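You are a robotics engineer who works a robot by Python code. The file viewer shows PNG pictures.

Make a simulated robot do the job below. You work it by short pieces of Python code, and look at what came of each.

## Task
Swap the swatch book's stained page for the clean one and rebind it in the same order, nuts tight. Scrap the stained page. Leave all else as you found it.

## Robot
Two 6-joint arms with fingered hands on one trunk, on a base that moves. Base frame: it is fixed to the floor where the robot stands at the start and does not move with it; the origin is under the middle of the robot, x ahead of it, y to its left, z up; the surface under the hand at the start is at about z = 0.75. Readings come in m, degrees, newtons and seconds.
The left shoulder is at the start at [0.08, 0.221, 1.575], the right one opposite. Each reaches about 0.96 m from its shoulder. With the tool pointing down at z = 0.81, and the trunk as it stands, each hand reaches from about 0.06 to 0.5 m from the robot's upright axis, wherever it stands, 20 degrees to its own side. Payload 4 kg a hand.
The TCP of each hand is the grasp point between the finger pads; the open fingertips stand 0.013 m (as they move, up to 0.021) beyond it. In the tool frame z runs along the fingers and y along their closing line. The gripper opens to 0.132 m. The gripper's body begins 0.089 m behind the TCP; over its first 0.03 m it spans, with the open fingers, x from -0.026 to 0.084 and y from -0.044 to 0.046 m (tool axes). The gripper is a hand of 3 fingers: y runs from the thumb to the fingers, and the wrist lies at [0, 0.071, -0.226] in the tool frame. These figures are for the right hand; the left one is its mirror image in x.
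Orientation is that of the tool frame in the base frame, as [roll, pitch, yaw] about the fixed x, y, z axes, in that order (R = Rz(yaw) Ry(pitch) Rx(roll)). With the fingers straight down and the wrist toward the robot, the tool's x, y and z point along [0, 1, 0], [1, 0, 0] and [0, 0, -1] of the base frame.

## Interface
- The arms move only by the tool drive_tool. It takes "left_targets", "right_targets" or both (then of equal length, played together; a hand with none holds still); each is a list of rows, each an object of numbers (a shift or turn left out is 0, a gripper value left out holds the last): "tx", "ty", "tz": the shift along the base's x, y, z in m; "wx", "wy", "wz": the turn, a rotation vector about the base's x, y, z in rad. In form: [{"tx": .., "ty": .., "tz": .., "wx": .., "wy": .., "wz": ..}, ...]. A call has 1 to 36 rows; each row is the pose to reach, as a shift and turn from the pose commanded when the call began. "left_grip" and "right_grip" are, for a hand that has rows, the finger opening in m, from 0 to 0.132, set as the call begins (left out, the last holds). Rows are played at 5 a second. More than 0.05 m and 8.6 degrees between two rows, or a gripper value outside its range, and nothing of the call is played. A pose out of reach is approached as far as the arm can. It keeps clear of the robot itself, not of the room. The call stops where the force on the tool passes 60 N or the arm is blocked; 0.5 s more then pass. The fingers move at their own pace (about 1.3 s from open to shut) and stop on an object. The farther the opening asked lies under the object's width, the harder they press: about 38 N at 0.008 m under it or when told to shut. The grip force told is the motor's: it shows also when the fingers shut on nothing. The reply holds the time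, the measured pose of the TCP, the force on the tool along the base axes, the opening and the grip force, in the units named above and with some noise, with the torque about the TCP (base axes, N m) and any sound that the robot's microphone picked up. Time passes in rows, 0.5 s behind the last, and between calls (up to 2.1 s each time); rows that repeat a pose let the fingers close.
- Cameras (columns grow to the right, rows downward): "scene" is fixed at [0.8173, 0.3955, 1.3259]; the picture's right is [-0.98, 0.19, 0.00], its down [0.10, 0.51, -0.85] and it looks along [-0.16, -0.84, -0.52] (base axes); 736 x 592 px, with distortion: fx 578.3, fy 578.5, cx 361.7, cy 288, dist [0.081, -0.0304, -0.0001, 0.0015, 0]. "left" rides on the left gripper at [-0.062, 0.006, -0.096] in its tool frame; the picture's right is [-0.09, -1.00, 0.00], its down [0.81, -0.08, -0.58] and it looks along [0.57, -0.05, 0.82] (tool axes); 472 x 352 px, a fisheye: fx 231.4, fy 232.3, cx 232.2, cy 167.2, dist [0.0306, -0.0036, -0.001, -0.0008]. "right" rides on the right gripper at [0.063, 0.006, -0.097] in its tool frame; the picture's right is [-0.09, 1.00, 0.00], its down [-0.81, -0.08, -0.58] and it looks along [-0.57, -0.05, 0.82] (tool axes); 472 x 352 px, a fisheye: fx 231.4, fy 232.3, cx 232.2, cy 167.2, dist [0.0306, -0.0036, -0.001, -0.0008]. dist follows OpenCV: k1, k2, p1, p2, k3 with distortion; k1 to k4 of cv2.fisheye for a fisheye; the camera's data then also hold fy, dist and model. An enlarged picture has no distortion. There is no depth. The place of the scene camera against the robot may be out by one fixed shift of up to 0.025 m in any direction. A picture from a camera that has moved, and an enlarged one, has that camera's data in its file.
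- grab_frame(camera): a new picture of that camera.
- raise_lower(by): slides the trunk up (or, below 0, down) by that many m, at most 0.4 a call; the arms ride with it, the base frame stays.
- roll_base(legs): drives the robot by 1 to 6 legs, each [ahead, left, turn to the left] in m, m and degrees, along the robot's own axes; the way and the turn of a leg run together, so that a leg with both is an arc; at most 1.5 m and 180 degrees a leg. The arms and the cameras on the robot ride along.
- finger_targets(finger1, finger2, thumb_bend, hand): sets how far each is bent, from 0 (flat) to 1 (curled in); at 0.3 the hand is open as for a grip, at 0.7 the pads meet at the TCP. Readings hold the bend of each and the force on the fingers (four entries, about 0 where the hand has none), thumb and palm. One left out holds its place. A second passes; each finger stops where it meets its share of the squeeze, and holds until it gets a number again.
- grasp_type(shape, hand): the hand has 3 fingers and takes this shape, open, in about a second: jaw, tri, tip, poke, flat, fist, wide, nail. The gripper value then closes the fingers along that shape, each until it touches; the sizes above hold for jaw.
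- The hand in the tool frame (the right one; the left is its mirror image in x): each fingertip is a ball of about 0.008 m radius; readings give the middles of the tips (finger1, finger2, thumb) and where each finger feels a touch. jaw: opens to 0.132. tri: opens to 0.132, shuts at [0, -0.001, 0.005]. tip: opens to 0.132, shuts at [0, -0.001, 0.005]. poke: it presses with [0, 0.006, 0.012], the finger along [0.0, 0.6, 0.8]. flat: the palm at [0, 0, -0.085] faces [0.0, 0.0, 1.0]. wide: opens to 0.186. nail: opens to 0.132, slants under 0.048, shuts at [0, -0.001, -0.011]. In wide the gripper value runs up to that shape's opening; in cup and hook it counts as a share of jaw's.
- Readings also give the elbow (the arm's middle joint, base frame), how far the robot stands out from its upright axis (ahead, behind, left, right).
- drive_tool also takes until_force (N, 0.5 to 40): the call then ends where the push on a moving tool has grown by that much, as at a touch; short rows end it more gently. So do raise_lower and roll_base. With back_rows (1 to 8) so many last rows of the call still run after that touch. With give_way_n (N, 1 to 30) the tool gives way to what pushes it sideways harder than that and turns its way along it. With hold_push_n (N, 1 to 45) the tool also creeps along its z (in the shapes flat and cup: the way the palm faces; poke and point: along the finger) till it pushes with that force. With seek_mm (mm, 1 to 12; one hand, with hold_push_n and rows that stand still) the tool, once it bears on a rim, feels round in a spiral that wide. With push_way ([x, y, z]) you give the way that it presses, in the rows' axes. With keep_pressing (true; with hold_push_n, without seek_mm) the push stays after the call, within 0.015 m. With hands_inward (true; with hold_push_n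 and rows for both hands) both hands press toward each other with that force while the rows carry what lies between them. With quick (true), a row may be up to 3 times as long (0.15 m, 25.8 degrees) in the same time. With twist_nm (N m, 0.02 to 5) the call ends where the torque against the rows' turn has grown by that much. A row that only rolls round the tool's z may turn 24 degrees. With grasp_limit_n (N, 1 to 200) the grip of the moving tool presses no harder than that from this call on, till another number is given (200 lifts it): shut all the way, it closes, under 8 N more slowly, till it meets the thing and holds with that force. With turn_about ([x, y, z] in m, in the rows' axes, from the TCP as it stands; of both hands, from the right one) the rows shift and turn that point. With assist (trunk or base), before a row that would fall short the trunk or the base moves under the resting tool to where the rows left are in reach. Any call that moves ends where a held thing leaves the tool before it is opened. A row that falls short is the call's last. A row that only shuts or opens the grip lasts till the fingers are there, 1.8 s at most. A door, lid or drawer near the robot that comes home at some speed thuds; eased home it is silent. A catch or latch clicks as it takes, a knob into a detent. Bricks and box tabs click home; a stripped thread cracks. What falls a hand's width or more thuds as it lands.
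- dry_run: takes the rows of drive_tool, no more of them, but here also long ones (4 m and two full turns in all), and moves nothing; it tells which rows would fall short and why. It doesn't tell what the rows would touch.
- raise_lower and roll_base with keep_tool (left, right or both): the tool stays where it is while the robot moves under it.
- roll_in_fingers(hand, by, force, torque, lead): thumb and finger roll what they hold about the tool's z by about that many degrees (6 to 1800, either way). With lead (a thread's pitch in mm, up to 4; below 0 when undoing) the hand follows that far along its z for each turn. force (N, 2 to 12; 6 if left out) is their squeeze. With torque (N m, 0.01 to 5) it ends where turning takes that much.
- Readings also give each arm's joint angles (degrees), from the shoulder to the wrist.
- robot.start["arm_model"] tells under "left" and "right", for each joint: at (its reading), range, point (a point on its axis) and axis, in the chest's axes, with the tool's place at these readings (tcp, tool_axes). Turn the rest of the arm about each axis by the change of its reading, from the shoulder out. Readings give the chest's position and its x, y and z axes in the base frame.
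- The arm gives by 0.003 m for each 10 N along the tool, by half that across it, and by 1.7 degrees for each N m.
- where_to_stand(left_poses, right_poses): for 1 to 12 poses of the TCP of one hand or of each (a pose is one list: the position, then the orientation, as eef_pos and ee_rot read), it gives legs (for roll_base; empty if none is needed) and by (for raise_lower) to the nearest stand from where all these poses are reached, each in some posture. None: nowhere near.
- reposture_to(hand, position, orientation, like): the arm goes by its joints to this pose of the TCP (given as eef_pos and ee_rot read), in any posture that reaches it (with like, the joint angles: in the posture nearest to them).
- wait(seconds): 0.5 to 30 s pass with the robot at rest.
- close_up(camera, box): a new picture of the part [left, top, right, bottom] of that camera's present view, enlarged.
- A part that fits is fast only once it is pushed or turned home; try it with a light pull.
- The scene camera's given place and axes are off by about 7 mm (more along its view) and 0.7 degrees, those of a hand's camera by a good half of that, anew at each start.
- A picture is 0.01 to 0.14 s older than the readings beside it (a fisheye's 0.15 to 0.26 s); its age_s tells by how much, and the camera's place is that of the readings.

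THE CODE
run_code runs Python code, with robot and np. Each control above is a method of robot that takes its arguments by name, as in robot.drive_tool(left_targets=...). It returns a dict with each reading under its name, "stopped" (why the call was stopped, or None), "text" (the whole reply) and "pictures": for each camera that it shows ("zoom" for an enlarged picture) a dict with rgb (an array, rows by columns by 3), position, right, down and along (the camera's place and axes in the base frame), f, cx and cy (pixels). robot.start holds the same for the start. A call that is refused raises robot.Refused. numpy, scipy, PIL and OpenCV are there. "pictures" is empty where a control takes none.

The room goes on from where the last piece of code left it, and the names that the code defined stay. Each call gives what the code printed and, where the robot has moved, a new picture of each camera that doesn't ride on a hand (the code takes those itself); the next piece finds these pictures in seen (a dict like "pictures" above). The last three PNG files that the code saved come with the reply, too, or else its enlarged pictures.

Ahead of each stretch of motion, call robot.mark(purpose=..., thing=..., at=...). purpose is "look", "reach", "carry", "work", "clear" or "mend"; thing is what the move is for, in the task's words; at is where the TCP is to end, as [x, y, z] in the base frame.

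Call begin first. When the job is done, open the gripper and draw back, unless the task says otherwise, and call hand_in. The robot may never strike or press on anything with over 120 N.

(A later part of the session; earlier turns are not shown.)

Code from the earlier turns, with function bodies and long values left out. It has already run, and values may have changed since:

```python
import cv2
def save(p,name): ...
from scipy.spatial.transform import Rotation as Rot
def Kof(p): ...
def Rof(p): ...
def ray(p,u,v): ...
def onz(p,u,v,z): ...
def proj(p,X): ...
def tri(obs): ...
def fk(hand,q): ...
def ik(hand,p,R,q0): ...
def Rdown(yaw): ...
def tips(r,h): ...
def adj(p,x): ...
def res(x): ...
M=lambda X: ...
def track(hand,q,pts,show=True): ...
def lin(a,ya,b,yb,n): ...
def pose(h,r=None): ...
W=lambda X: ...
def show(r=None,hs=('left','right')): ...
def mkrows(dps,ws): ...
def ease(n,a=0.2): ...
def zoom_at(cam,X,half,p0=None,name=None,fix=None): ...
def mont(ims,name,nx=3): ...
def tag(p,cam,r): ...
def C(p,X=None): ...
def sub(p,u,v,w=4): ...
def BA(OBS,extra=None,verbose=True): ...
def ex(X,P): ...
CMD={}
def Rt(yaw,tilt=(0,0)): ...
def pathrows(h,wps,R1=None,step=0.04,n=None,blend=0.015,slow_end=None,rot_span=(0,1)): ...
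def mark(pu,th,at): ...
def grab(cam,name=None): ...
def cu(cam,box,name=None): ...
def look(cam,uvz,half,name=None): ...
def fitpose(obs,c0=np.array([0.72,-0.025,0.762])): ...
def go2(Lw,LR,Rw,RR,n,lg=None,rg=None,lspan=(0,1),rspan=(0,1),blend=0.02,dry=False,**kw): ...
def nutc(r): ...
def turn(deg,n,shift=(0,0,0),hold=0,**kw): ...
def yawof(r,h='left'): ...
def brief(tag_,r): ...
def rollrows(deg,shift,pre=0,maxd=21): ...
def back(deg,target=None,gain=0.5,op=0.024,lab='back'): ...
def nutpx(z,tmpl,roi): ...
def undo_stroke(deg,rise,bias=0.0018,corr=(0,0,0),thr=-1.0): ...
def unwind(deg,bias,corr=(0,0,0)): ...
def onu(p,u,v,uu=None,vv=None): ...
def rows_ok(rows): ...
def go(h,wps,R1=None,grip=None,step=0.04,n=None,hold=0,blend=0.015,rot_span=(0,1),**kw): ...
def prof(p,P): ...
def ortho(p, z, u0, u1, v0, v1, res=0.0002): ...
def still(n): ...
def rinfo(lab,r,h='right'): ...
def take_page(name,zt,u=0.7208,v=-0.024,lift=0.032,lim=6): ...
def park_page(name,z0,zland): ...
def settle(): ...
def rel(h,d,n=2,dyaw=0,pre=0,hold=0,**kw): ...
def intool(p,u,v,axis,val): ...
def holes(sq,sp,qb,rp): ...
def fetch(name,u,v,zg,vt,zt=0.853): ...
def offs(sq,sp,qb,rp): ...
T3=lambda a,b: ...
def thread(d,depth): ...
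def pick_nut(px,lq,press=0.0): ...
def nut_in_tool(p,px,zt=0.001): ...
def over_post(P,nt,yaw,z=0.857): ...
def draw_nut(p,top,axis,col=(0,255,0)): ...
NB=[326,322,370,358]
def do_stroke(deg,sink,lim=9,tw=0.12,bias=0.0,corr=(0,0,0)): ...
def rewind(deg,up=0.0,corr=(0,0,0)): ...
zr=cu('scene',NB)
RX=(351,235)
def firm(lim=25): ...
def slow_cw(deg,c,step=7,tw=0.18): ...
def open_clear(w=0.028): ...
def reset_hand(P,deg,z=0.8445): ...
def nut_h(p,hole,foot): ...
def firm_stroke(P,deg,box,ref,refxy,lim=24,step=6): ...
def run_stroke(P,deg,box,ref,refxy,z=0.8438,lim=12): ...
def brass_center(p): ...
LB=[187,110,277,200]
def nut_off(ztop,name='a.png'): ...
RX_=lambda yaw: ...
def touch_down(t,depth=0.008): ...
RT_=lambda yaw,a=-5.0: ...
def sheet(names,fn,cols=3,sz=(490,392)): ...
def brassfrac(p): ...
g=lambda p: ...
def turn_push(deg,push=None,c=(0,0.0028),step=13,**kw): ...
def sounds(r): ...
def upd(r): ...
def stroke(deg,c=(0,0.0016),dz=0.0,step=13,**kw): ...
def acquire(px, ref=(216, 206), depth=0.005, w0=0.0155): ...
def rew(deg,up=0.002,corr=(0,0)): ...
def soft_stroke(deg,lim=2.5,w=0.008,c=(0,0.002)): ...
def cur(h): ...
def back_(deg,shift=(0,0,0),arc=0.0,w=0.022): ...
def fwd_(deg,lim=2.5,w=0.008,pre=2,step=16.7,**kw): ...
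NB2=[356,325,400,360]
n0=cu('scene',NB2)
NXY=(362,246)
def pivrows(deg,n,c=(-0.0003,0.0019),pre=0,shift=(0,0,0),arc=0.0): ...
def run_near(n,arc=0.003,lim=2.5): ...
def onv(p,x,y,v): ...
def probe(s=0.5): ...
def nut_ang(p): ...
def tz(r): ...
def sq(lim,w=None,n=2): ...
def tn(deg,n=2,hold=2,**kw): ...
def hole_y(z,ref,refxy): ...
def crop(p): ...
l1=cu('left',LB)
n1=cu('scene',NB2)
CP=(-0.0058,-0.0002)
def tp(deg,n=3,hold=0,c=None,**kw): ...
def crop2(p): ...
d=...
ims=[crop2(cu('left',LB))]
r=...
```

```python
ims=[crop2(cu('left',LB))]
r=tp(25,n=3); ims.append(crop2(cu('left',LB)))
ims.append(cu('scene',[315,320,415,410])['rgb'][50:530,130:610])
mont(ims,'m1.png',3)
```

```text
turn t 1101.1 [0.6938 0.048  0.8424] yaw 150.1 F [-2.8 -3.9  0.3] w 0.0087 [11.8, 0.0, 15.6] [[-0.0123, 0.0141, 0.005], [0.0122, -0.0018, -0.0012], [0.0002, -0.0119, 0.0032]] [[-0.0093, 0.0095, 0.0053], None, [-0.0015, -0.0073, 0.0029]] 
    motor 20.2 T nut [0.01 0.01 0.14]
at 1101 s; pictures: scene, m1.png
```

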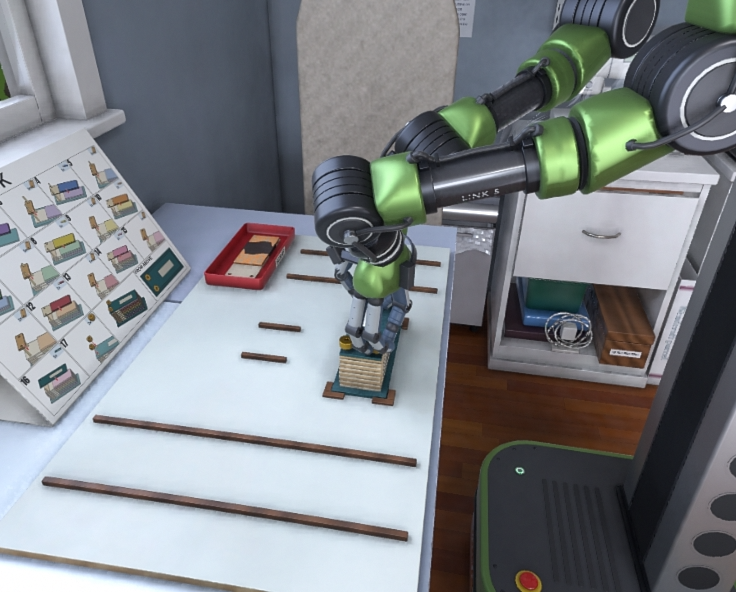

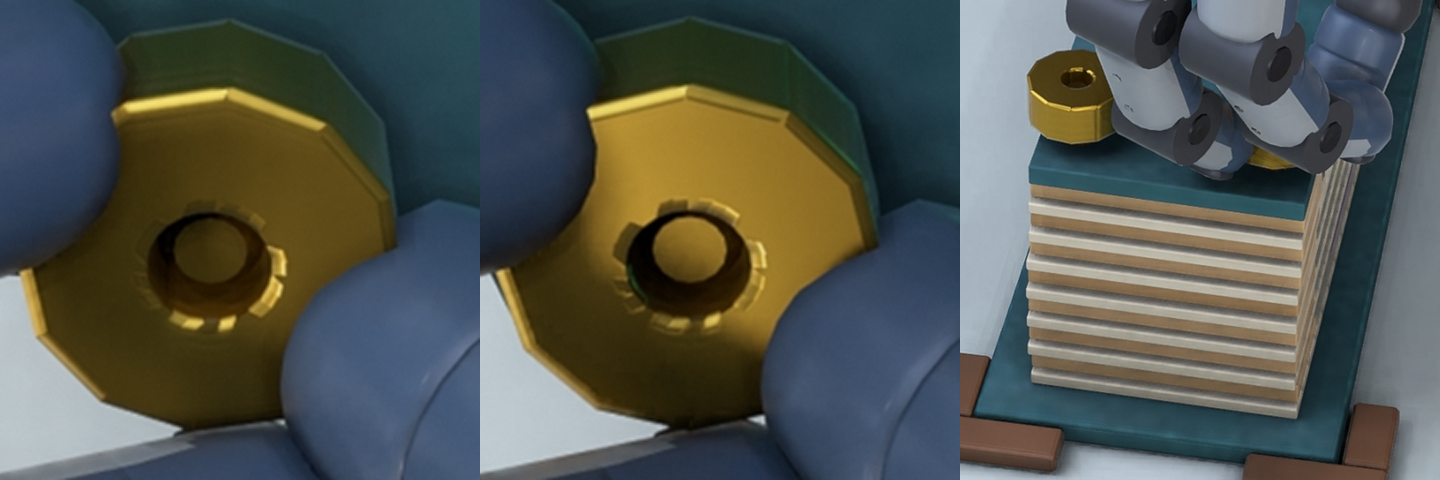

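```python
def back_p(deg,c,shift=(0,0,0),arc=0.0035,w=0.027,pre=2):
    n=int(np.ceil(abs(deg)/13.1))
    r=upd(robot.drive_tool(left_targets=pivrows(deg,n,c=c,pre=pre,shift=shift,arc=arc),left_grip=w)); rinfo('back',r,'left'); return r
sh_=M(RX_(220)@np.array([0.0,-0.0024,0])); sh_[2]=0
try:
    r=back_p(70,(-0.0062,0.001),shift=sh_)
except robot.Refused as e:
    print('refused',e)
l0=cu('left',LB); n1=cu('scene',[315,320,415,410])
mont([l0,n1],'m2.png',2)
```

```text
refused row 8 steps farther than a row can; nothing moved
at 1101 s; pictures: scene, m2.png
```

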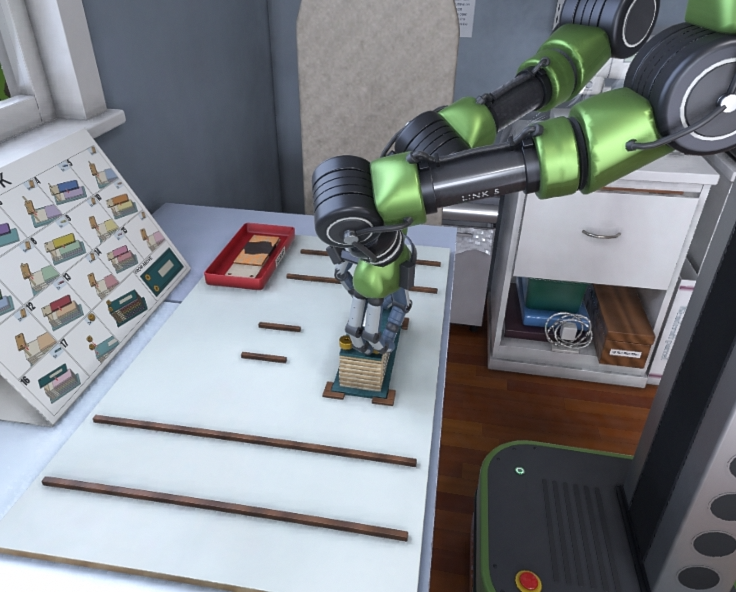

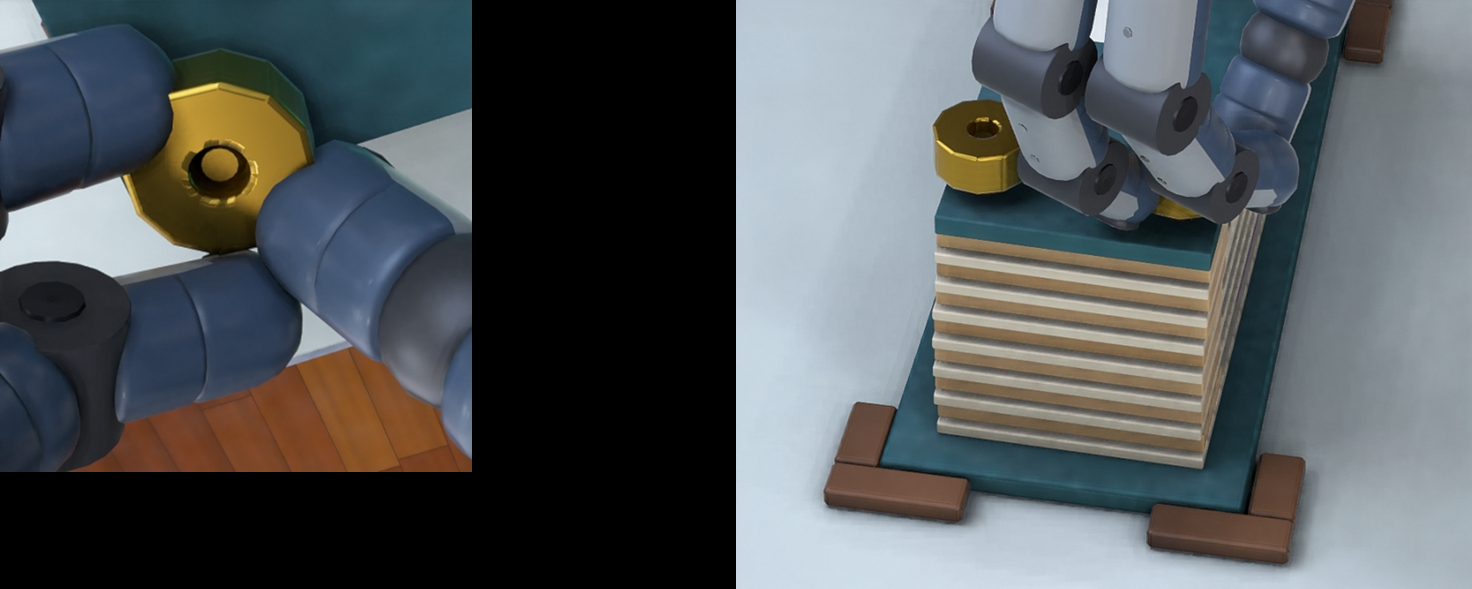

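```python
def back_p(deg,c,shift=(0,0,0),arc=0.003,w=0.027):
    n=int(np.ceil(abs(deg)/12.0))
    piv=pose('left')[1]@np.array([c[0],c[1],0]); ws=[np.array([0,0,np.radians(deg)*k/n]) for k in range(1,n+1)]
    dps=[piv-Rot.from_rotvec(w_).apply(piv)+np.array([0,0,arc])+0.5*W(shift)*(k+1)/n for k,w_ in enumerate(ws)]
    rows=mkrows([[0,0,0],[0,0,arc]]+dps+[dps[-1]+0.5*W(shift)-[0,0,arc]],[[0,0,0]]*2+ws+[ws[-1]])
    r=upd(robot.drive_tool(left_targets=rows,left_grip=w)); rinfo('back',r,'left'); return r
try:
    r=back_p(70,(-0.0062,0.001),shift=sh_)
except robot.Refused as e:
    print('refused',e)
l0=cu('left',LB); n1=cu('scene',[315,320,415,410])
mont([l0,n1],'m3.png',2)
```

```text
back t 1104.3 [0.6986 0.0409 0.8427] yaw 220.2 F [ 0.2 -0.9  0.8] w 0.0281 [0.1, 0.0, 0.3] [[-0.0125, 0.0225, 0.0065], [0.0133, 0.0224, 0.0049], [-0.0003, -0.0225, 0.0039]] None
at 1105 s; pictures: scene, m3.png
```

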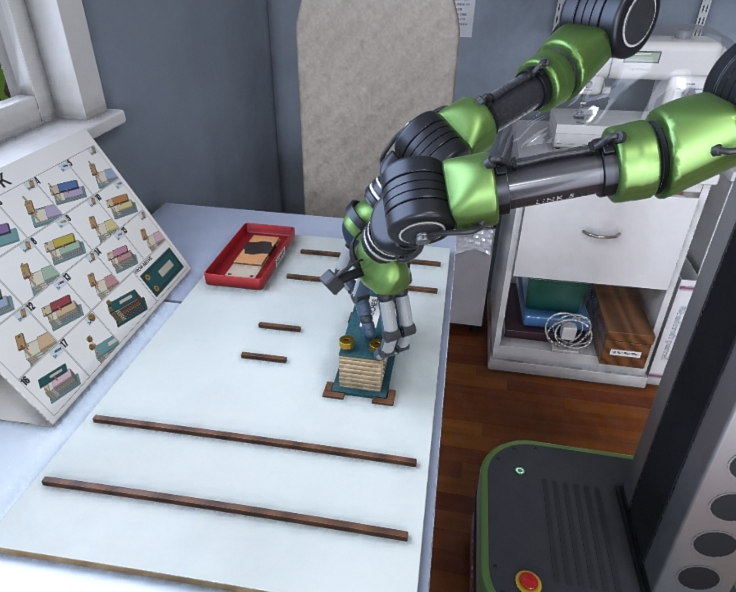

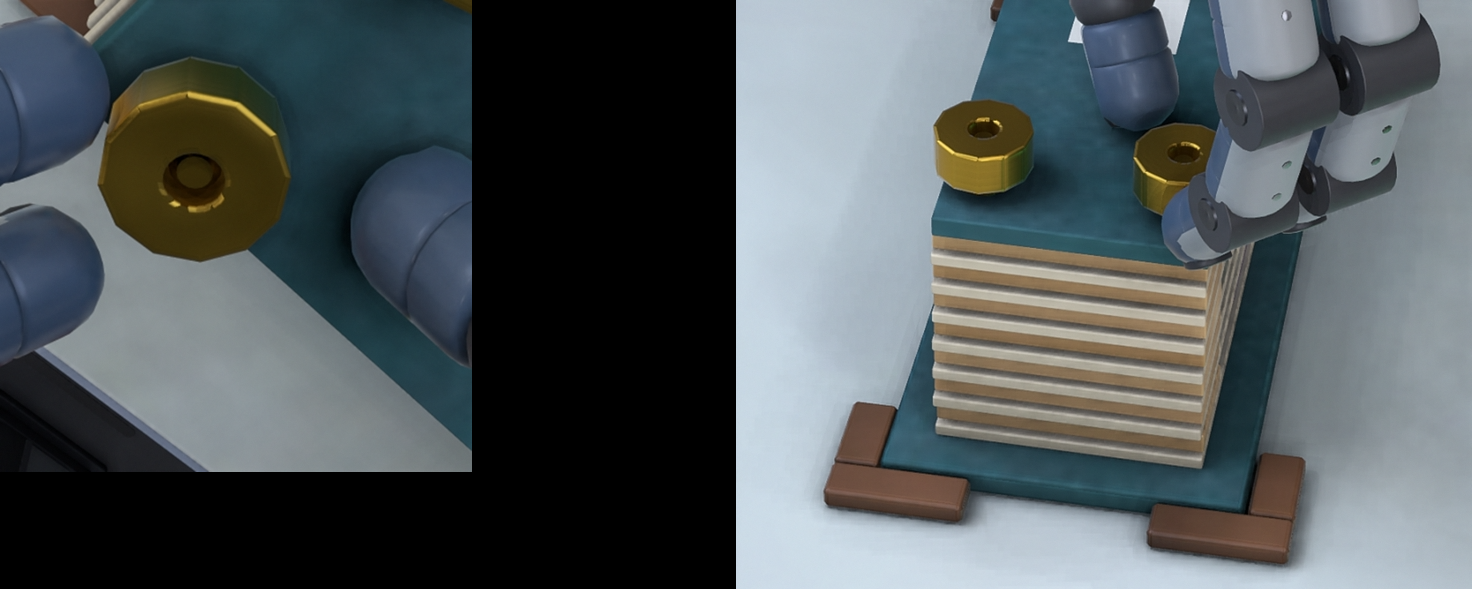

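```python
d=pose('left')[1]@np.array([0.001,0.0,0]); d[2]=0.0002
r=upd(robot.drive_tool(left_targets=mkrows([d]*3,[[0,0,0]]*3),left_grip=0.003,grasp_limit_n=18)); rinfo('pinch',r,'left'); print(r['left_finger_force'],r['left_ft_torque'])
ims=[cu('left',LB)]
if np.linalg.norm(r['left_wrist_force'])<5.5:
    r=upd(robot.drive_tool(left_targets=still(2),grasp_limit_n=30)); rinfo('pinch',r,'left'); print(r['left_finger_force'],r['left_ft_torque'])
    ims.append(cu('left',LB))
ims.append(cu('scene',[315,320,415,410])['rgb'][50:522,130:602])
mont(ims,'m1.png',3)
```

```text
pinch t 1108.5 [0.6977 0.0399 0.8436] yaw 220.0 F [ 1.   1.  -0.2] w 0.009 [9.2, 2.4, 10.0] [[-0.012, 0.0122, 0.0055], [0.0124, 0.008, 0.0036], [0.0, -0.0112, 0.0031]] [[-0.0102, 0.0102, 0.0062], [0.0059, 0.0045, 0.0032], [-0.0013, -0.0078, 0.0028]] 
12.7 [0.05, 0.01, 0.0]
pinch t 1109.5 [0.6982 0.0396 0.8422] yaw 220.0 F [ 0.6 -1.  -0.2] w 0.0067 [15.3, 6.7, 12.4] [[-0.0124, 0.0135, 0.0058], [0.0121, 0.0001, 0.0011], [0.0003, -0.0097, 0.0028]] [[-0.0111, 0.0113, 0.0056], [0.0052, 0.0064, 0.0021], [-0.0016, -0.0066, 0.0028]] 
14.4 [0.06, 0.03, 0.0]
at 1109 s; pictures: scene, m1.png
```

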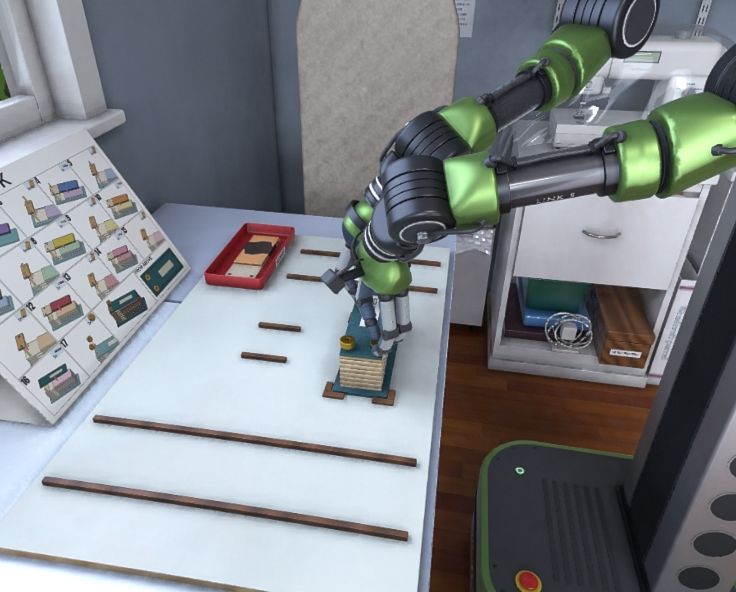

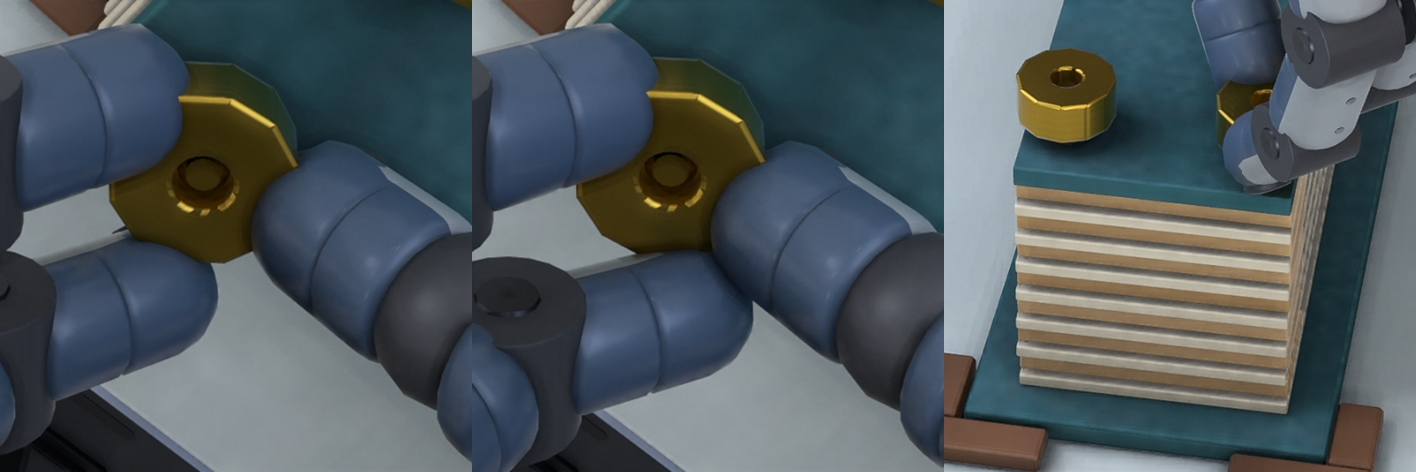

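```python
CP=(-0.0048,0.0028)
def crop2(p): return cv2.resize(p['rgb'][50:290,80:320],(480,480),interpolation=cv2.INTER_CUBIC)
ims=[crop2(cu('left',LB))]
for d in (23,23,23):
    r=tp(d); ims.append(crop2(cu('left',LB)))
    if r['stopped'] or np.linalg.norm(r['left_wrist_force'])>7 or r['left_ft_torque'][2]>0.27: break
ims.append(cu('scene',[315,320,415,410])['rgb'][50:530,130:610])
mont(ims,'m2.png',3)
```

```text
turn t 1110.7 [0.6965 0.0413 0.842 ] yaw 197.3 F [ 0.5 -1.  -0.3] w 0.0057 [11.8, 6.0, 7.7] [[-0.012, 0.0139, 0.0063], [0.0122, 0.0013, 0.0021], [0.0003, -0.0097, 0.0028]] [[-0.0116, 0.0113, 0.0063], [0.0049, 0.0057, 0.0034], [-0.0021, -0.0051, 0.0032]] 
    motor 13.2 T nut [ 0.06 -0.01  0.09]
turn t 1111.9 [0.6936 0.0432 0.844 ] yaw 174.4 F [-0.2 -0.3  0.3] w 0.007 [11.7, 0.4, 12.7] [[-0.0125, 0.0128, 0.0059], [0.0123, 0.0092, 0.0052], [0.0003, -0.0097, 0.0028]] [[-0.0108, 0.0119, 0.0057], [0.005, 0.0071, 0.0048], [-0.001, -0.0063, 0.0032]] 
    motor 19.8 T nut [ 0.02 -0.01  0.08]
turn t 1113.0 [0.6928 0.0454 0.8411] yaw 151.2 F [-1.1  1.2  0.2] w 0.007 [14.1, 0.0, 14.1] [[-0.0124, 0.0141, 0.0059], [0.0119, -0.0011, -0.0001], [0.0002, -0.0087, 0.0021]] [[-0.011, 0.0119, 0.0056], None, [-0.0014, -0.0046, 0.0019]] 
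    motor 17.7 T nut [ 0.04 -0.01  0.09]
at 1113 s; pictures: scene, m2.png
```

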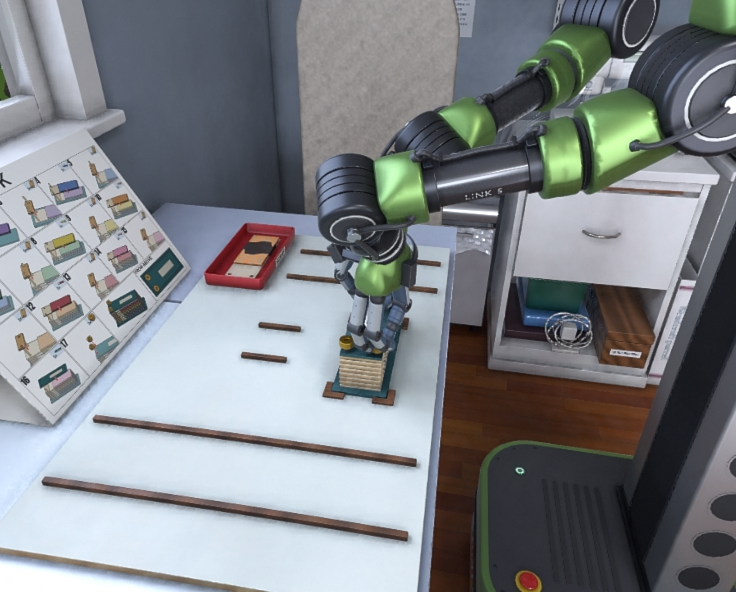

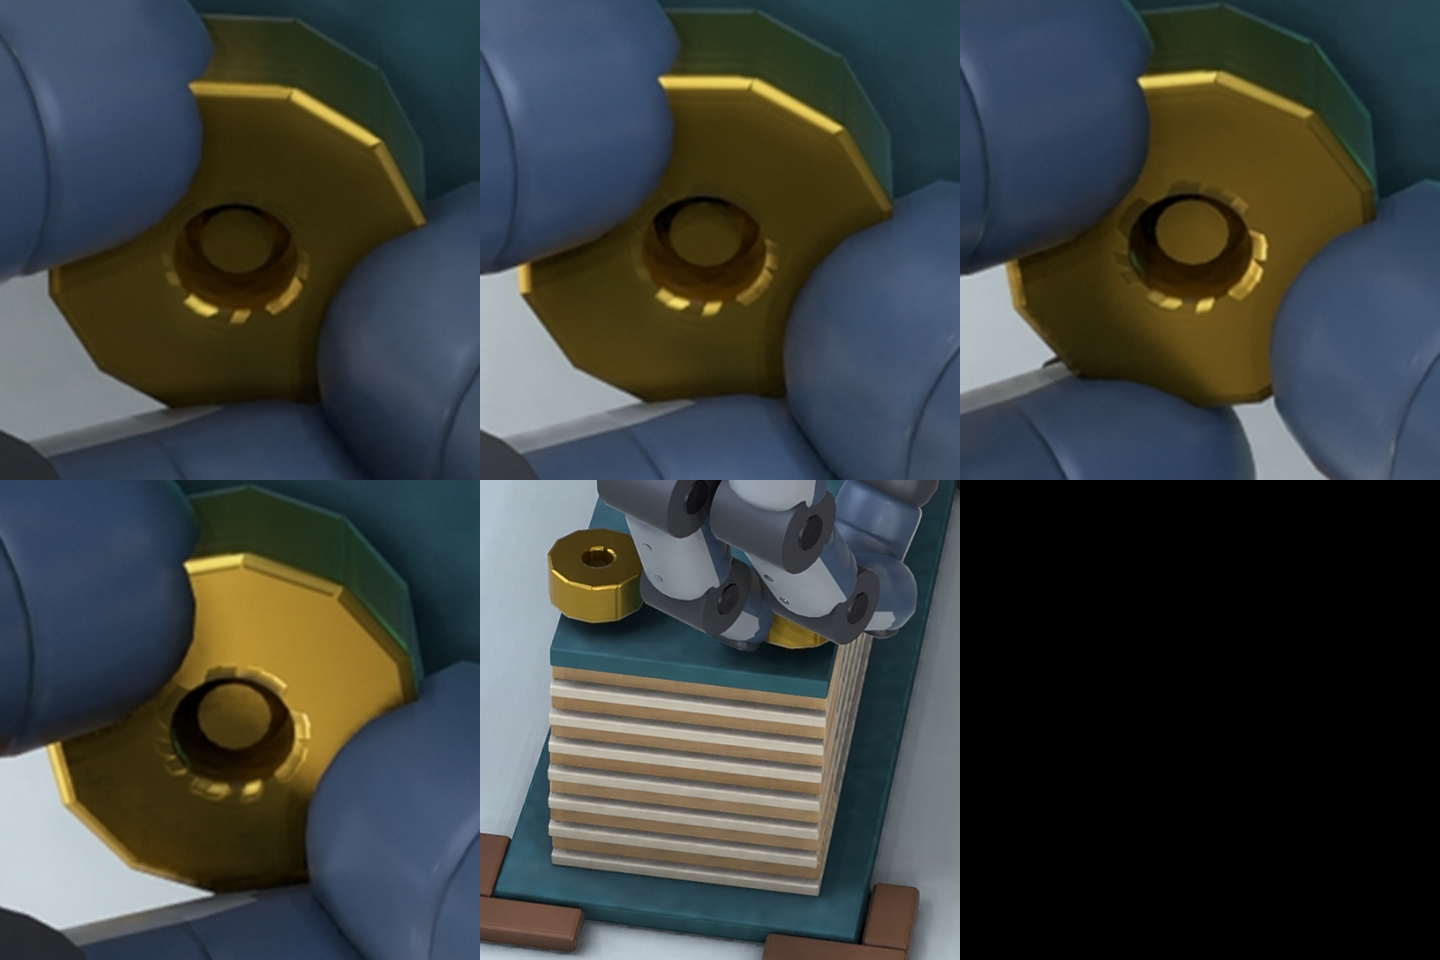

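```python
CP=(-0.0058,0.003)
def pinch(lim=24,w=0.002,d=(0,0,0)):
    dd=pose('left')[1]@np.array([d[0],d[1],0]); dd[2]=d[2]
    r=upd(robot.drive_tool(left_targets=mkrows([dd]*3,[[0,0,0]]*3),left_grip=w,grasp_limit_n=lim)); rinfo('pinch',r,'left'); print('    motor',r['left_finger_force'],r['left_ft_torque']); return r
r=back_p(85,CP); l0=cu('left',LB); cx,cy,w_=brass_center(l0); print(cx,cy,w_)
n1=cu('scene',NB2); print(hole_y(n1,n0,NXY))
mont([l0,n1],'m3.png',2)
```

```text
back t 1116.4 [0.7004 0.0388 0.8435] yaw 235.9 F [ 0.5 -0.5 -0.2] w 0.0265 [0.0, 0.0, 0.1] [[-0.0124, 0.0222, 0.0051], [0.0122, 0.0204, 0.0049], [0.0005, -0.0218, 0.0038]] None 
195.5 153.67000000000002 185
(-10, 60, 0.73)
at 1116 s; pictures: scene, m3.png
```

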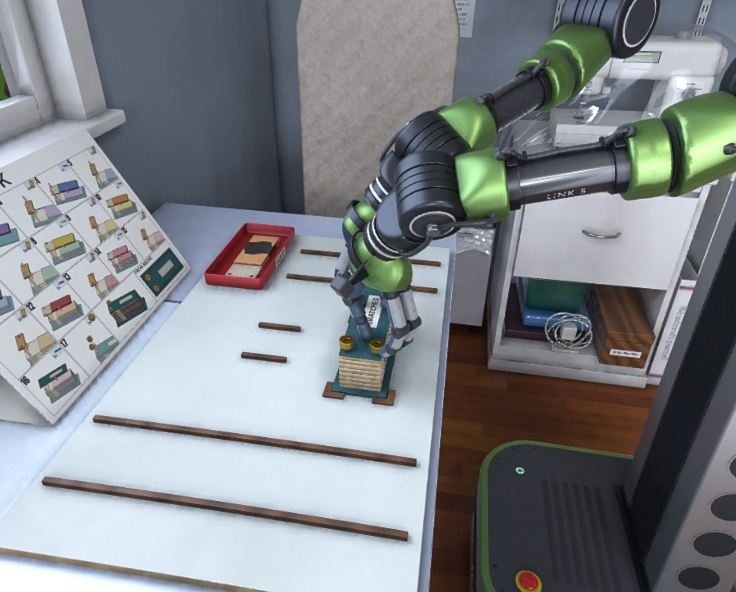

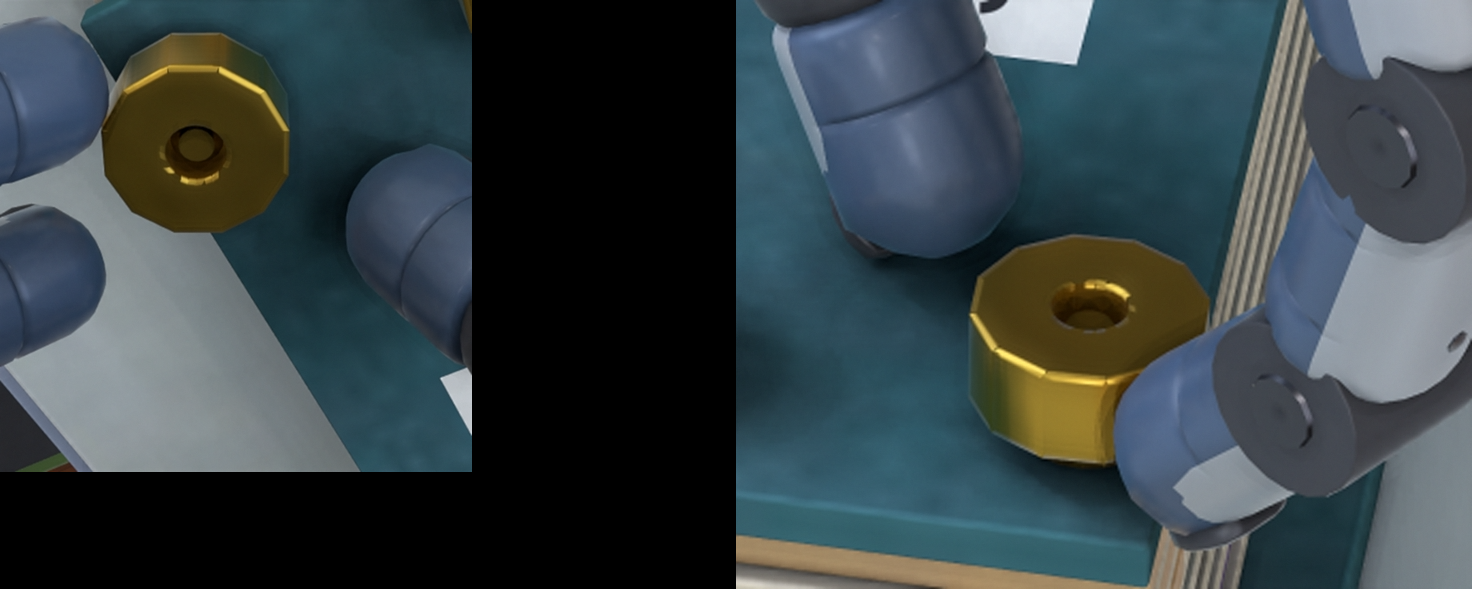

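```python
r=pinch(d=(-0.0018,0,-0.0007)); ims=[crop2(cu('left',LB))]
if np.linalg.norm(r['left_wrist_force'])<6:
    for k in range(3):
        r=tp(28,n=4,twist_nm=0.22); ims.append(crop2(cu('left',LB)))
        if r['stopped'] or np.linalg.norm(r['left_wrist_force'])>7 or r['left_ft_torque'][2]>0.25: break
ims.append(cu('scene',[315,320,415,410])['rgb'][50:530,130:610])
mont(ims,'m1.png',3)
```

```text
pinch t 1118.6 [0.7088 0.0368 0.8489] yaw 235.8 F [ 3.6 -5.1  4.6] w 0.0 [0.0, 0.0, 8.4] [[-0.0114, -0.0072, -0.0013], [0.0128, -0.0099, -0.0017], [-0.001, 0.0077, -0.003]] [None, None, [-0.0033, 0.0084, 0.0066]] stopped in row 3 (left hand): the held thing left the tool; the commanded pose is now the measured one
    motor 24.2 [-0.03, -0.01, 0.02]
at 1119 s; pictures: scene, m1.png
```

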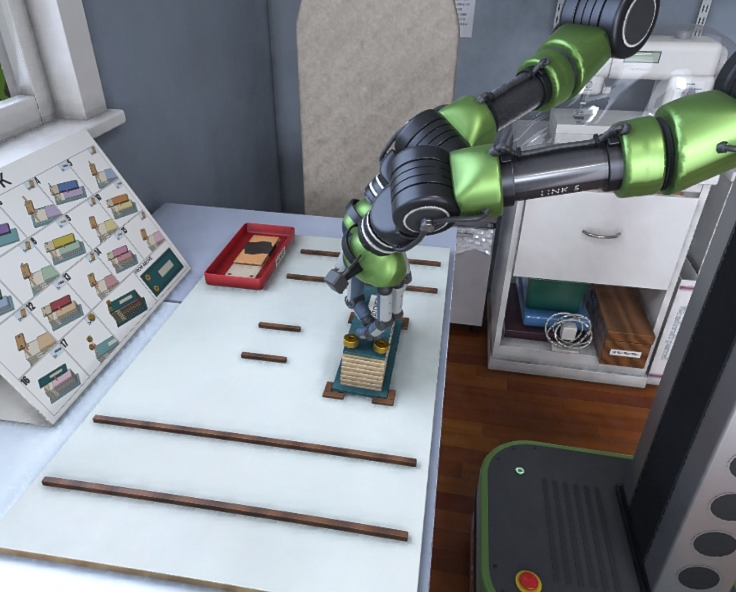

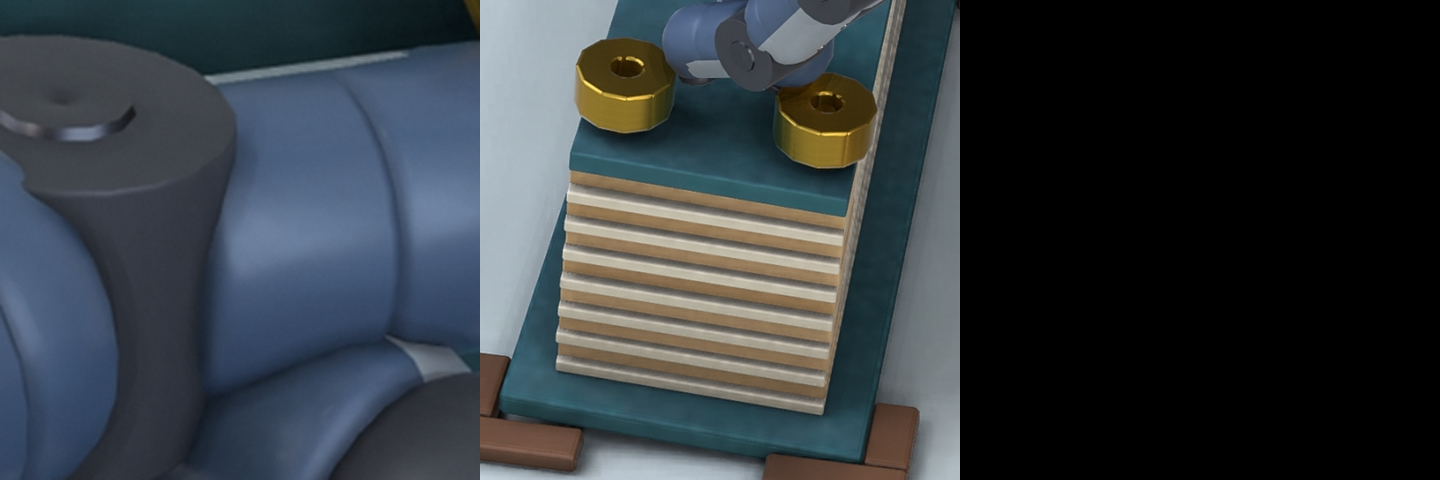

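```python
mark('mend','near nut: let the book settle and grip anew',[0.70,0.04,0.86])
CMD.clear()
r=rel('left',[0.001,-0.0015,0.012],n=6); rinfo('up',r,'left')
zn=cu('scene',[315,320,415,410]); l0=cu('left',LB)
mont([zn,l0],'m2.png',2)
```

```text
up t 1121.7 [0.7078 0.0361 0.8571] yaw 235.9 F [-0.3 -1.   0.1] w 0.0 [0.1, 0.1, 0.0] [[-0.0116, -0.0042, 0.0017], [0.0119, -0.0054, 0.001], [0.0004, 0.0061, -0.0011]] None
at 1122 s; pictures: scene, m2.png
```

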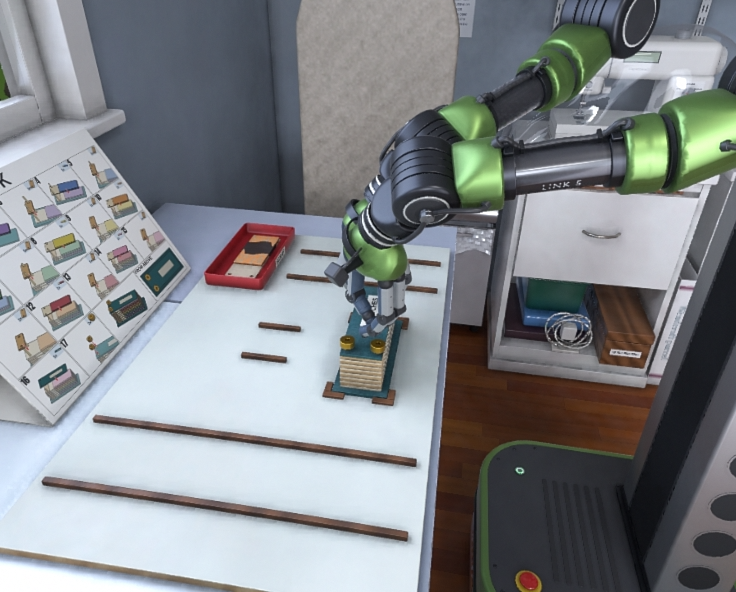

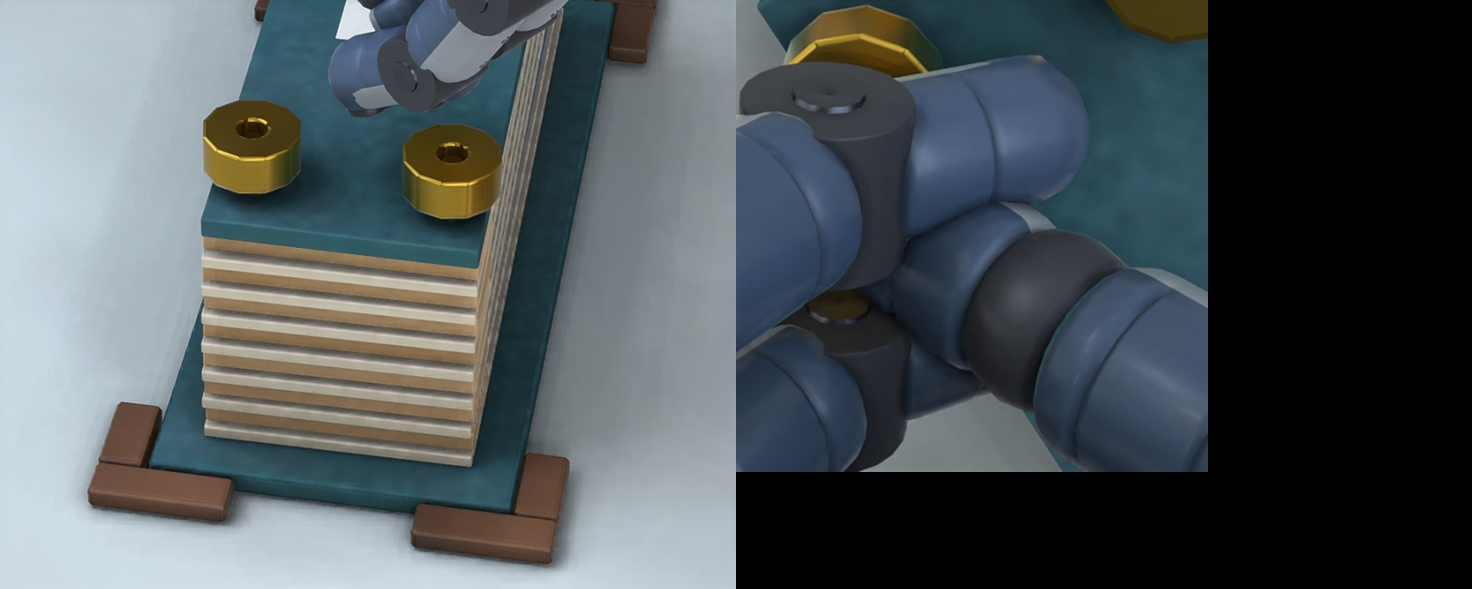

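```python
f1=cu('scene',NB); n1=cu('scene',NB2); print('far',hole_y(f1,zr,RX),RX,'near',hole_y(n1,n0,NXY))
n1z=cu('scene',[360,332,394,359]); n2z=cu('scene',[330,329,364,356])
mont([zr,f1,n2z,n1z],'m3.png',2)
```

```text
far (6, 52, 0.77) (351, 235) near (2, 61, 0.72)
at 1125 s; pictures: m3.png
```

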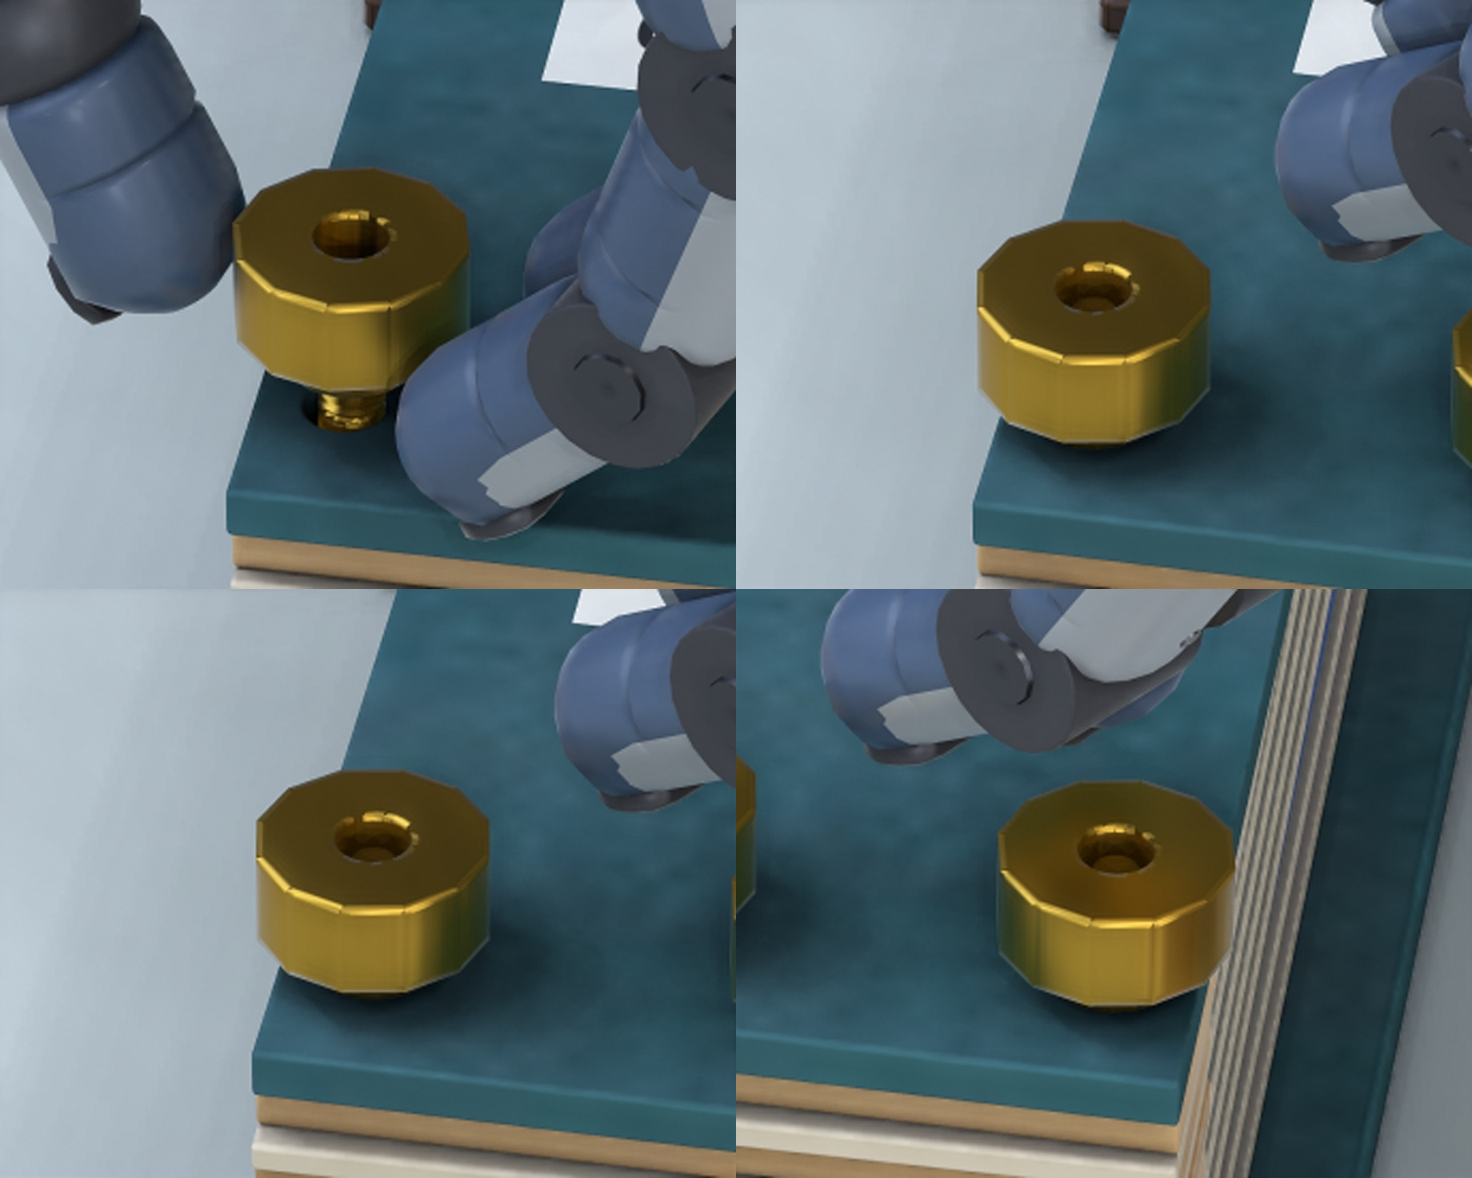

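```python
mark('mend','grip the near nut anew',[0.7006,0.041,0.8428])
r=upd(robot.drive_tool(left_targets=mkrows([[0,0,0.002]]*2,[[0,0,0]]*2),left_grip=0.028,grasp_limit_n=8)); rinfo('open',r,'left')
CMD.clear()
r=go('left',[[0.7008,0.0412,0.858],[0.7008,0.0412,0.8485]],RX_(236),n=5,blend=0.004,hold=1); rinfo('near',r,'left')
l0=cu('left',LB); print(brass_center(l0)); print(nut_in_tool(l0,brass_center(l0)[:2],pose('left')[0][2]-0.8417))
mont([l0,cu('scene',NB2)],'m1.png',2)
```

```text
open t 1125.8 [0.7084 0.0353 0.8604] yaw 235.9 F [-0.3 -0.4 -0.2] w 0.0273 [0.0, 0.1, 0.0] [[-0.0119, 0.0202, 0.0048], [0.0119, 0.0199, 0.0052], [-0.0003, -0.0219, 0.0044]] None 
t 1127.3 stopped: None
  left uvz [0.6994 0.0419 0.8481] rpy [ 179.    -0.2 -124. ] F [ 0.3 -0.3  0.2] T [ 0.01 -0.01 -0.01] w 0.0294 ff 0.0 [0.1, 0.1, 0.0, 0.0, 0.0, 0.0] q [6.0, -9.4, 0.0, 88.0, 31.3, -51.0, 126.2]
near t 1127.3 [0.6994 0.0419 0.8481] yaw 236.0 F [ 0.3 -0.3  0.2] w 0.0294 [0.1, 0.1, 0.0] [[-0.012, 0.0217, 0.005], [0.012, 0.0223, 0.0048], [0.0004, -0.0225, 0.0039]] None 
(np.float64(201.5), np.float64(160.34199999999998), np.int32(181))
[-0.0043  0.0027  0.0064]
at 1127 s; pictures: scene, m1.png
```

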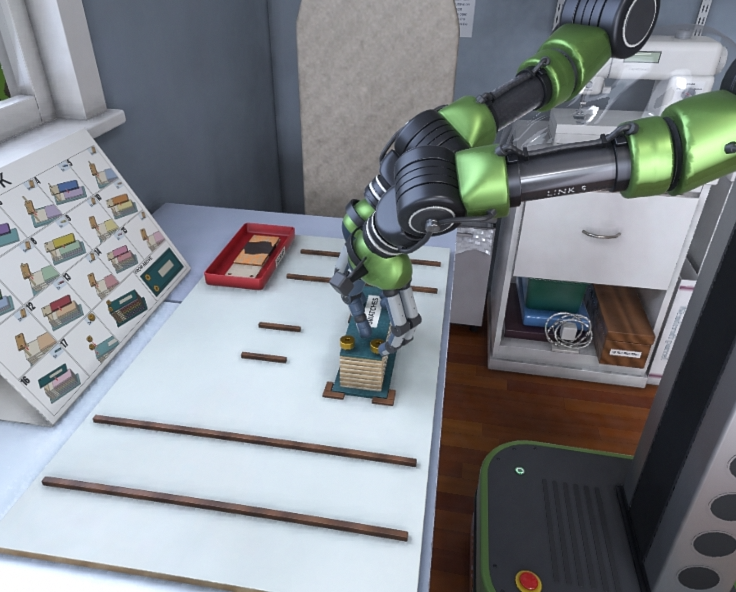

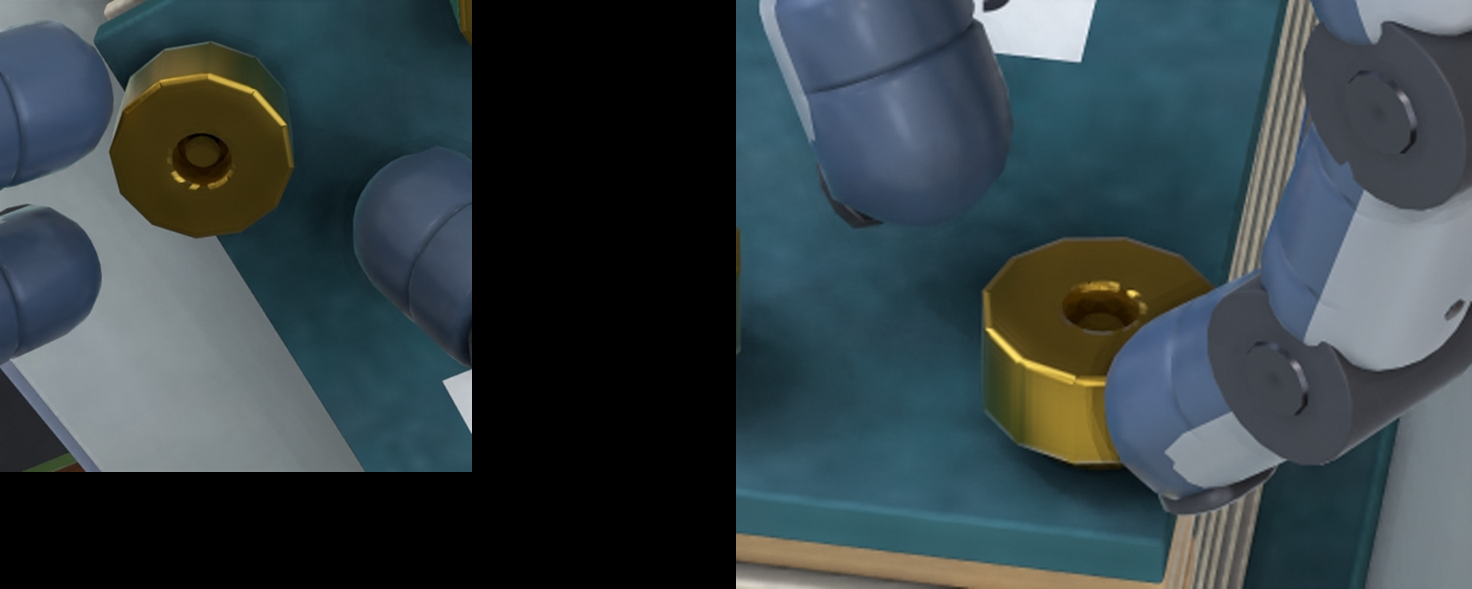

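```python
d=pose('left')[1]@np.array([0.0007,0.0005,0]); d[2]=0
r=upd(robot.drive_tool(left_targets=mkrows([d+[0,0,-0.0055*k] for k in (0.45,0.8,1)],[[0,0,0]]*3))); CMD.clear(); rinfo('down',r,'left')
l0=cu('left',LB); c0=brass_center(l0); print(c0); ims=[l0]
if 168<c0[1]<190 and 195<c0[0]<222 and r['left_wrist_force'][2]<3:
    r=pinch(lim=9,w=0.003); ims.append(cu('left',LB))
mont(ims,'m2.png',2)
```

```text
down t 1128.4 [0.6991 0.042  0.8427] yaw 236.0 F [-0.4  0.6  0. ] w 0.0294 [0.0, 0.0, 0.1] [[-0.012, 0.0217, 0.005], [0.012, 0.0223, 0.0048], [0.0004, -0.0225, 0.0039]] None 
(np.float64(202.0), np.float64(187.416), np.int32(188))
pinch t 1130.3 [0.699  0.0418 0.8427] yaw 236.0 F [ 0.3 -0.8 -0.5] w 0.0102 [2.6, 2.0, 3.5] [[-0.0129, 0.0139, 0.0047], [0.0124, 0.0079, 0.0044], [0.0001, -0.0138, 0.0035]] [[-0.0087, 0.0118, 0.0051], [0.0063, 0.007, 0.004], [-0.0002, -0.0069, 0.0029]] 
    motor 6.4 [0.01, 0.0, 0.01]
at 1130 s; pictures: scene, m2.png
```

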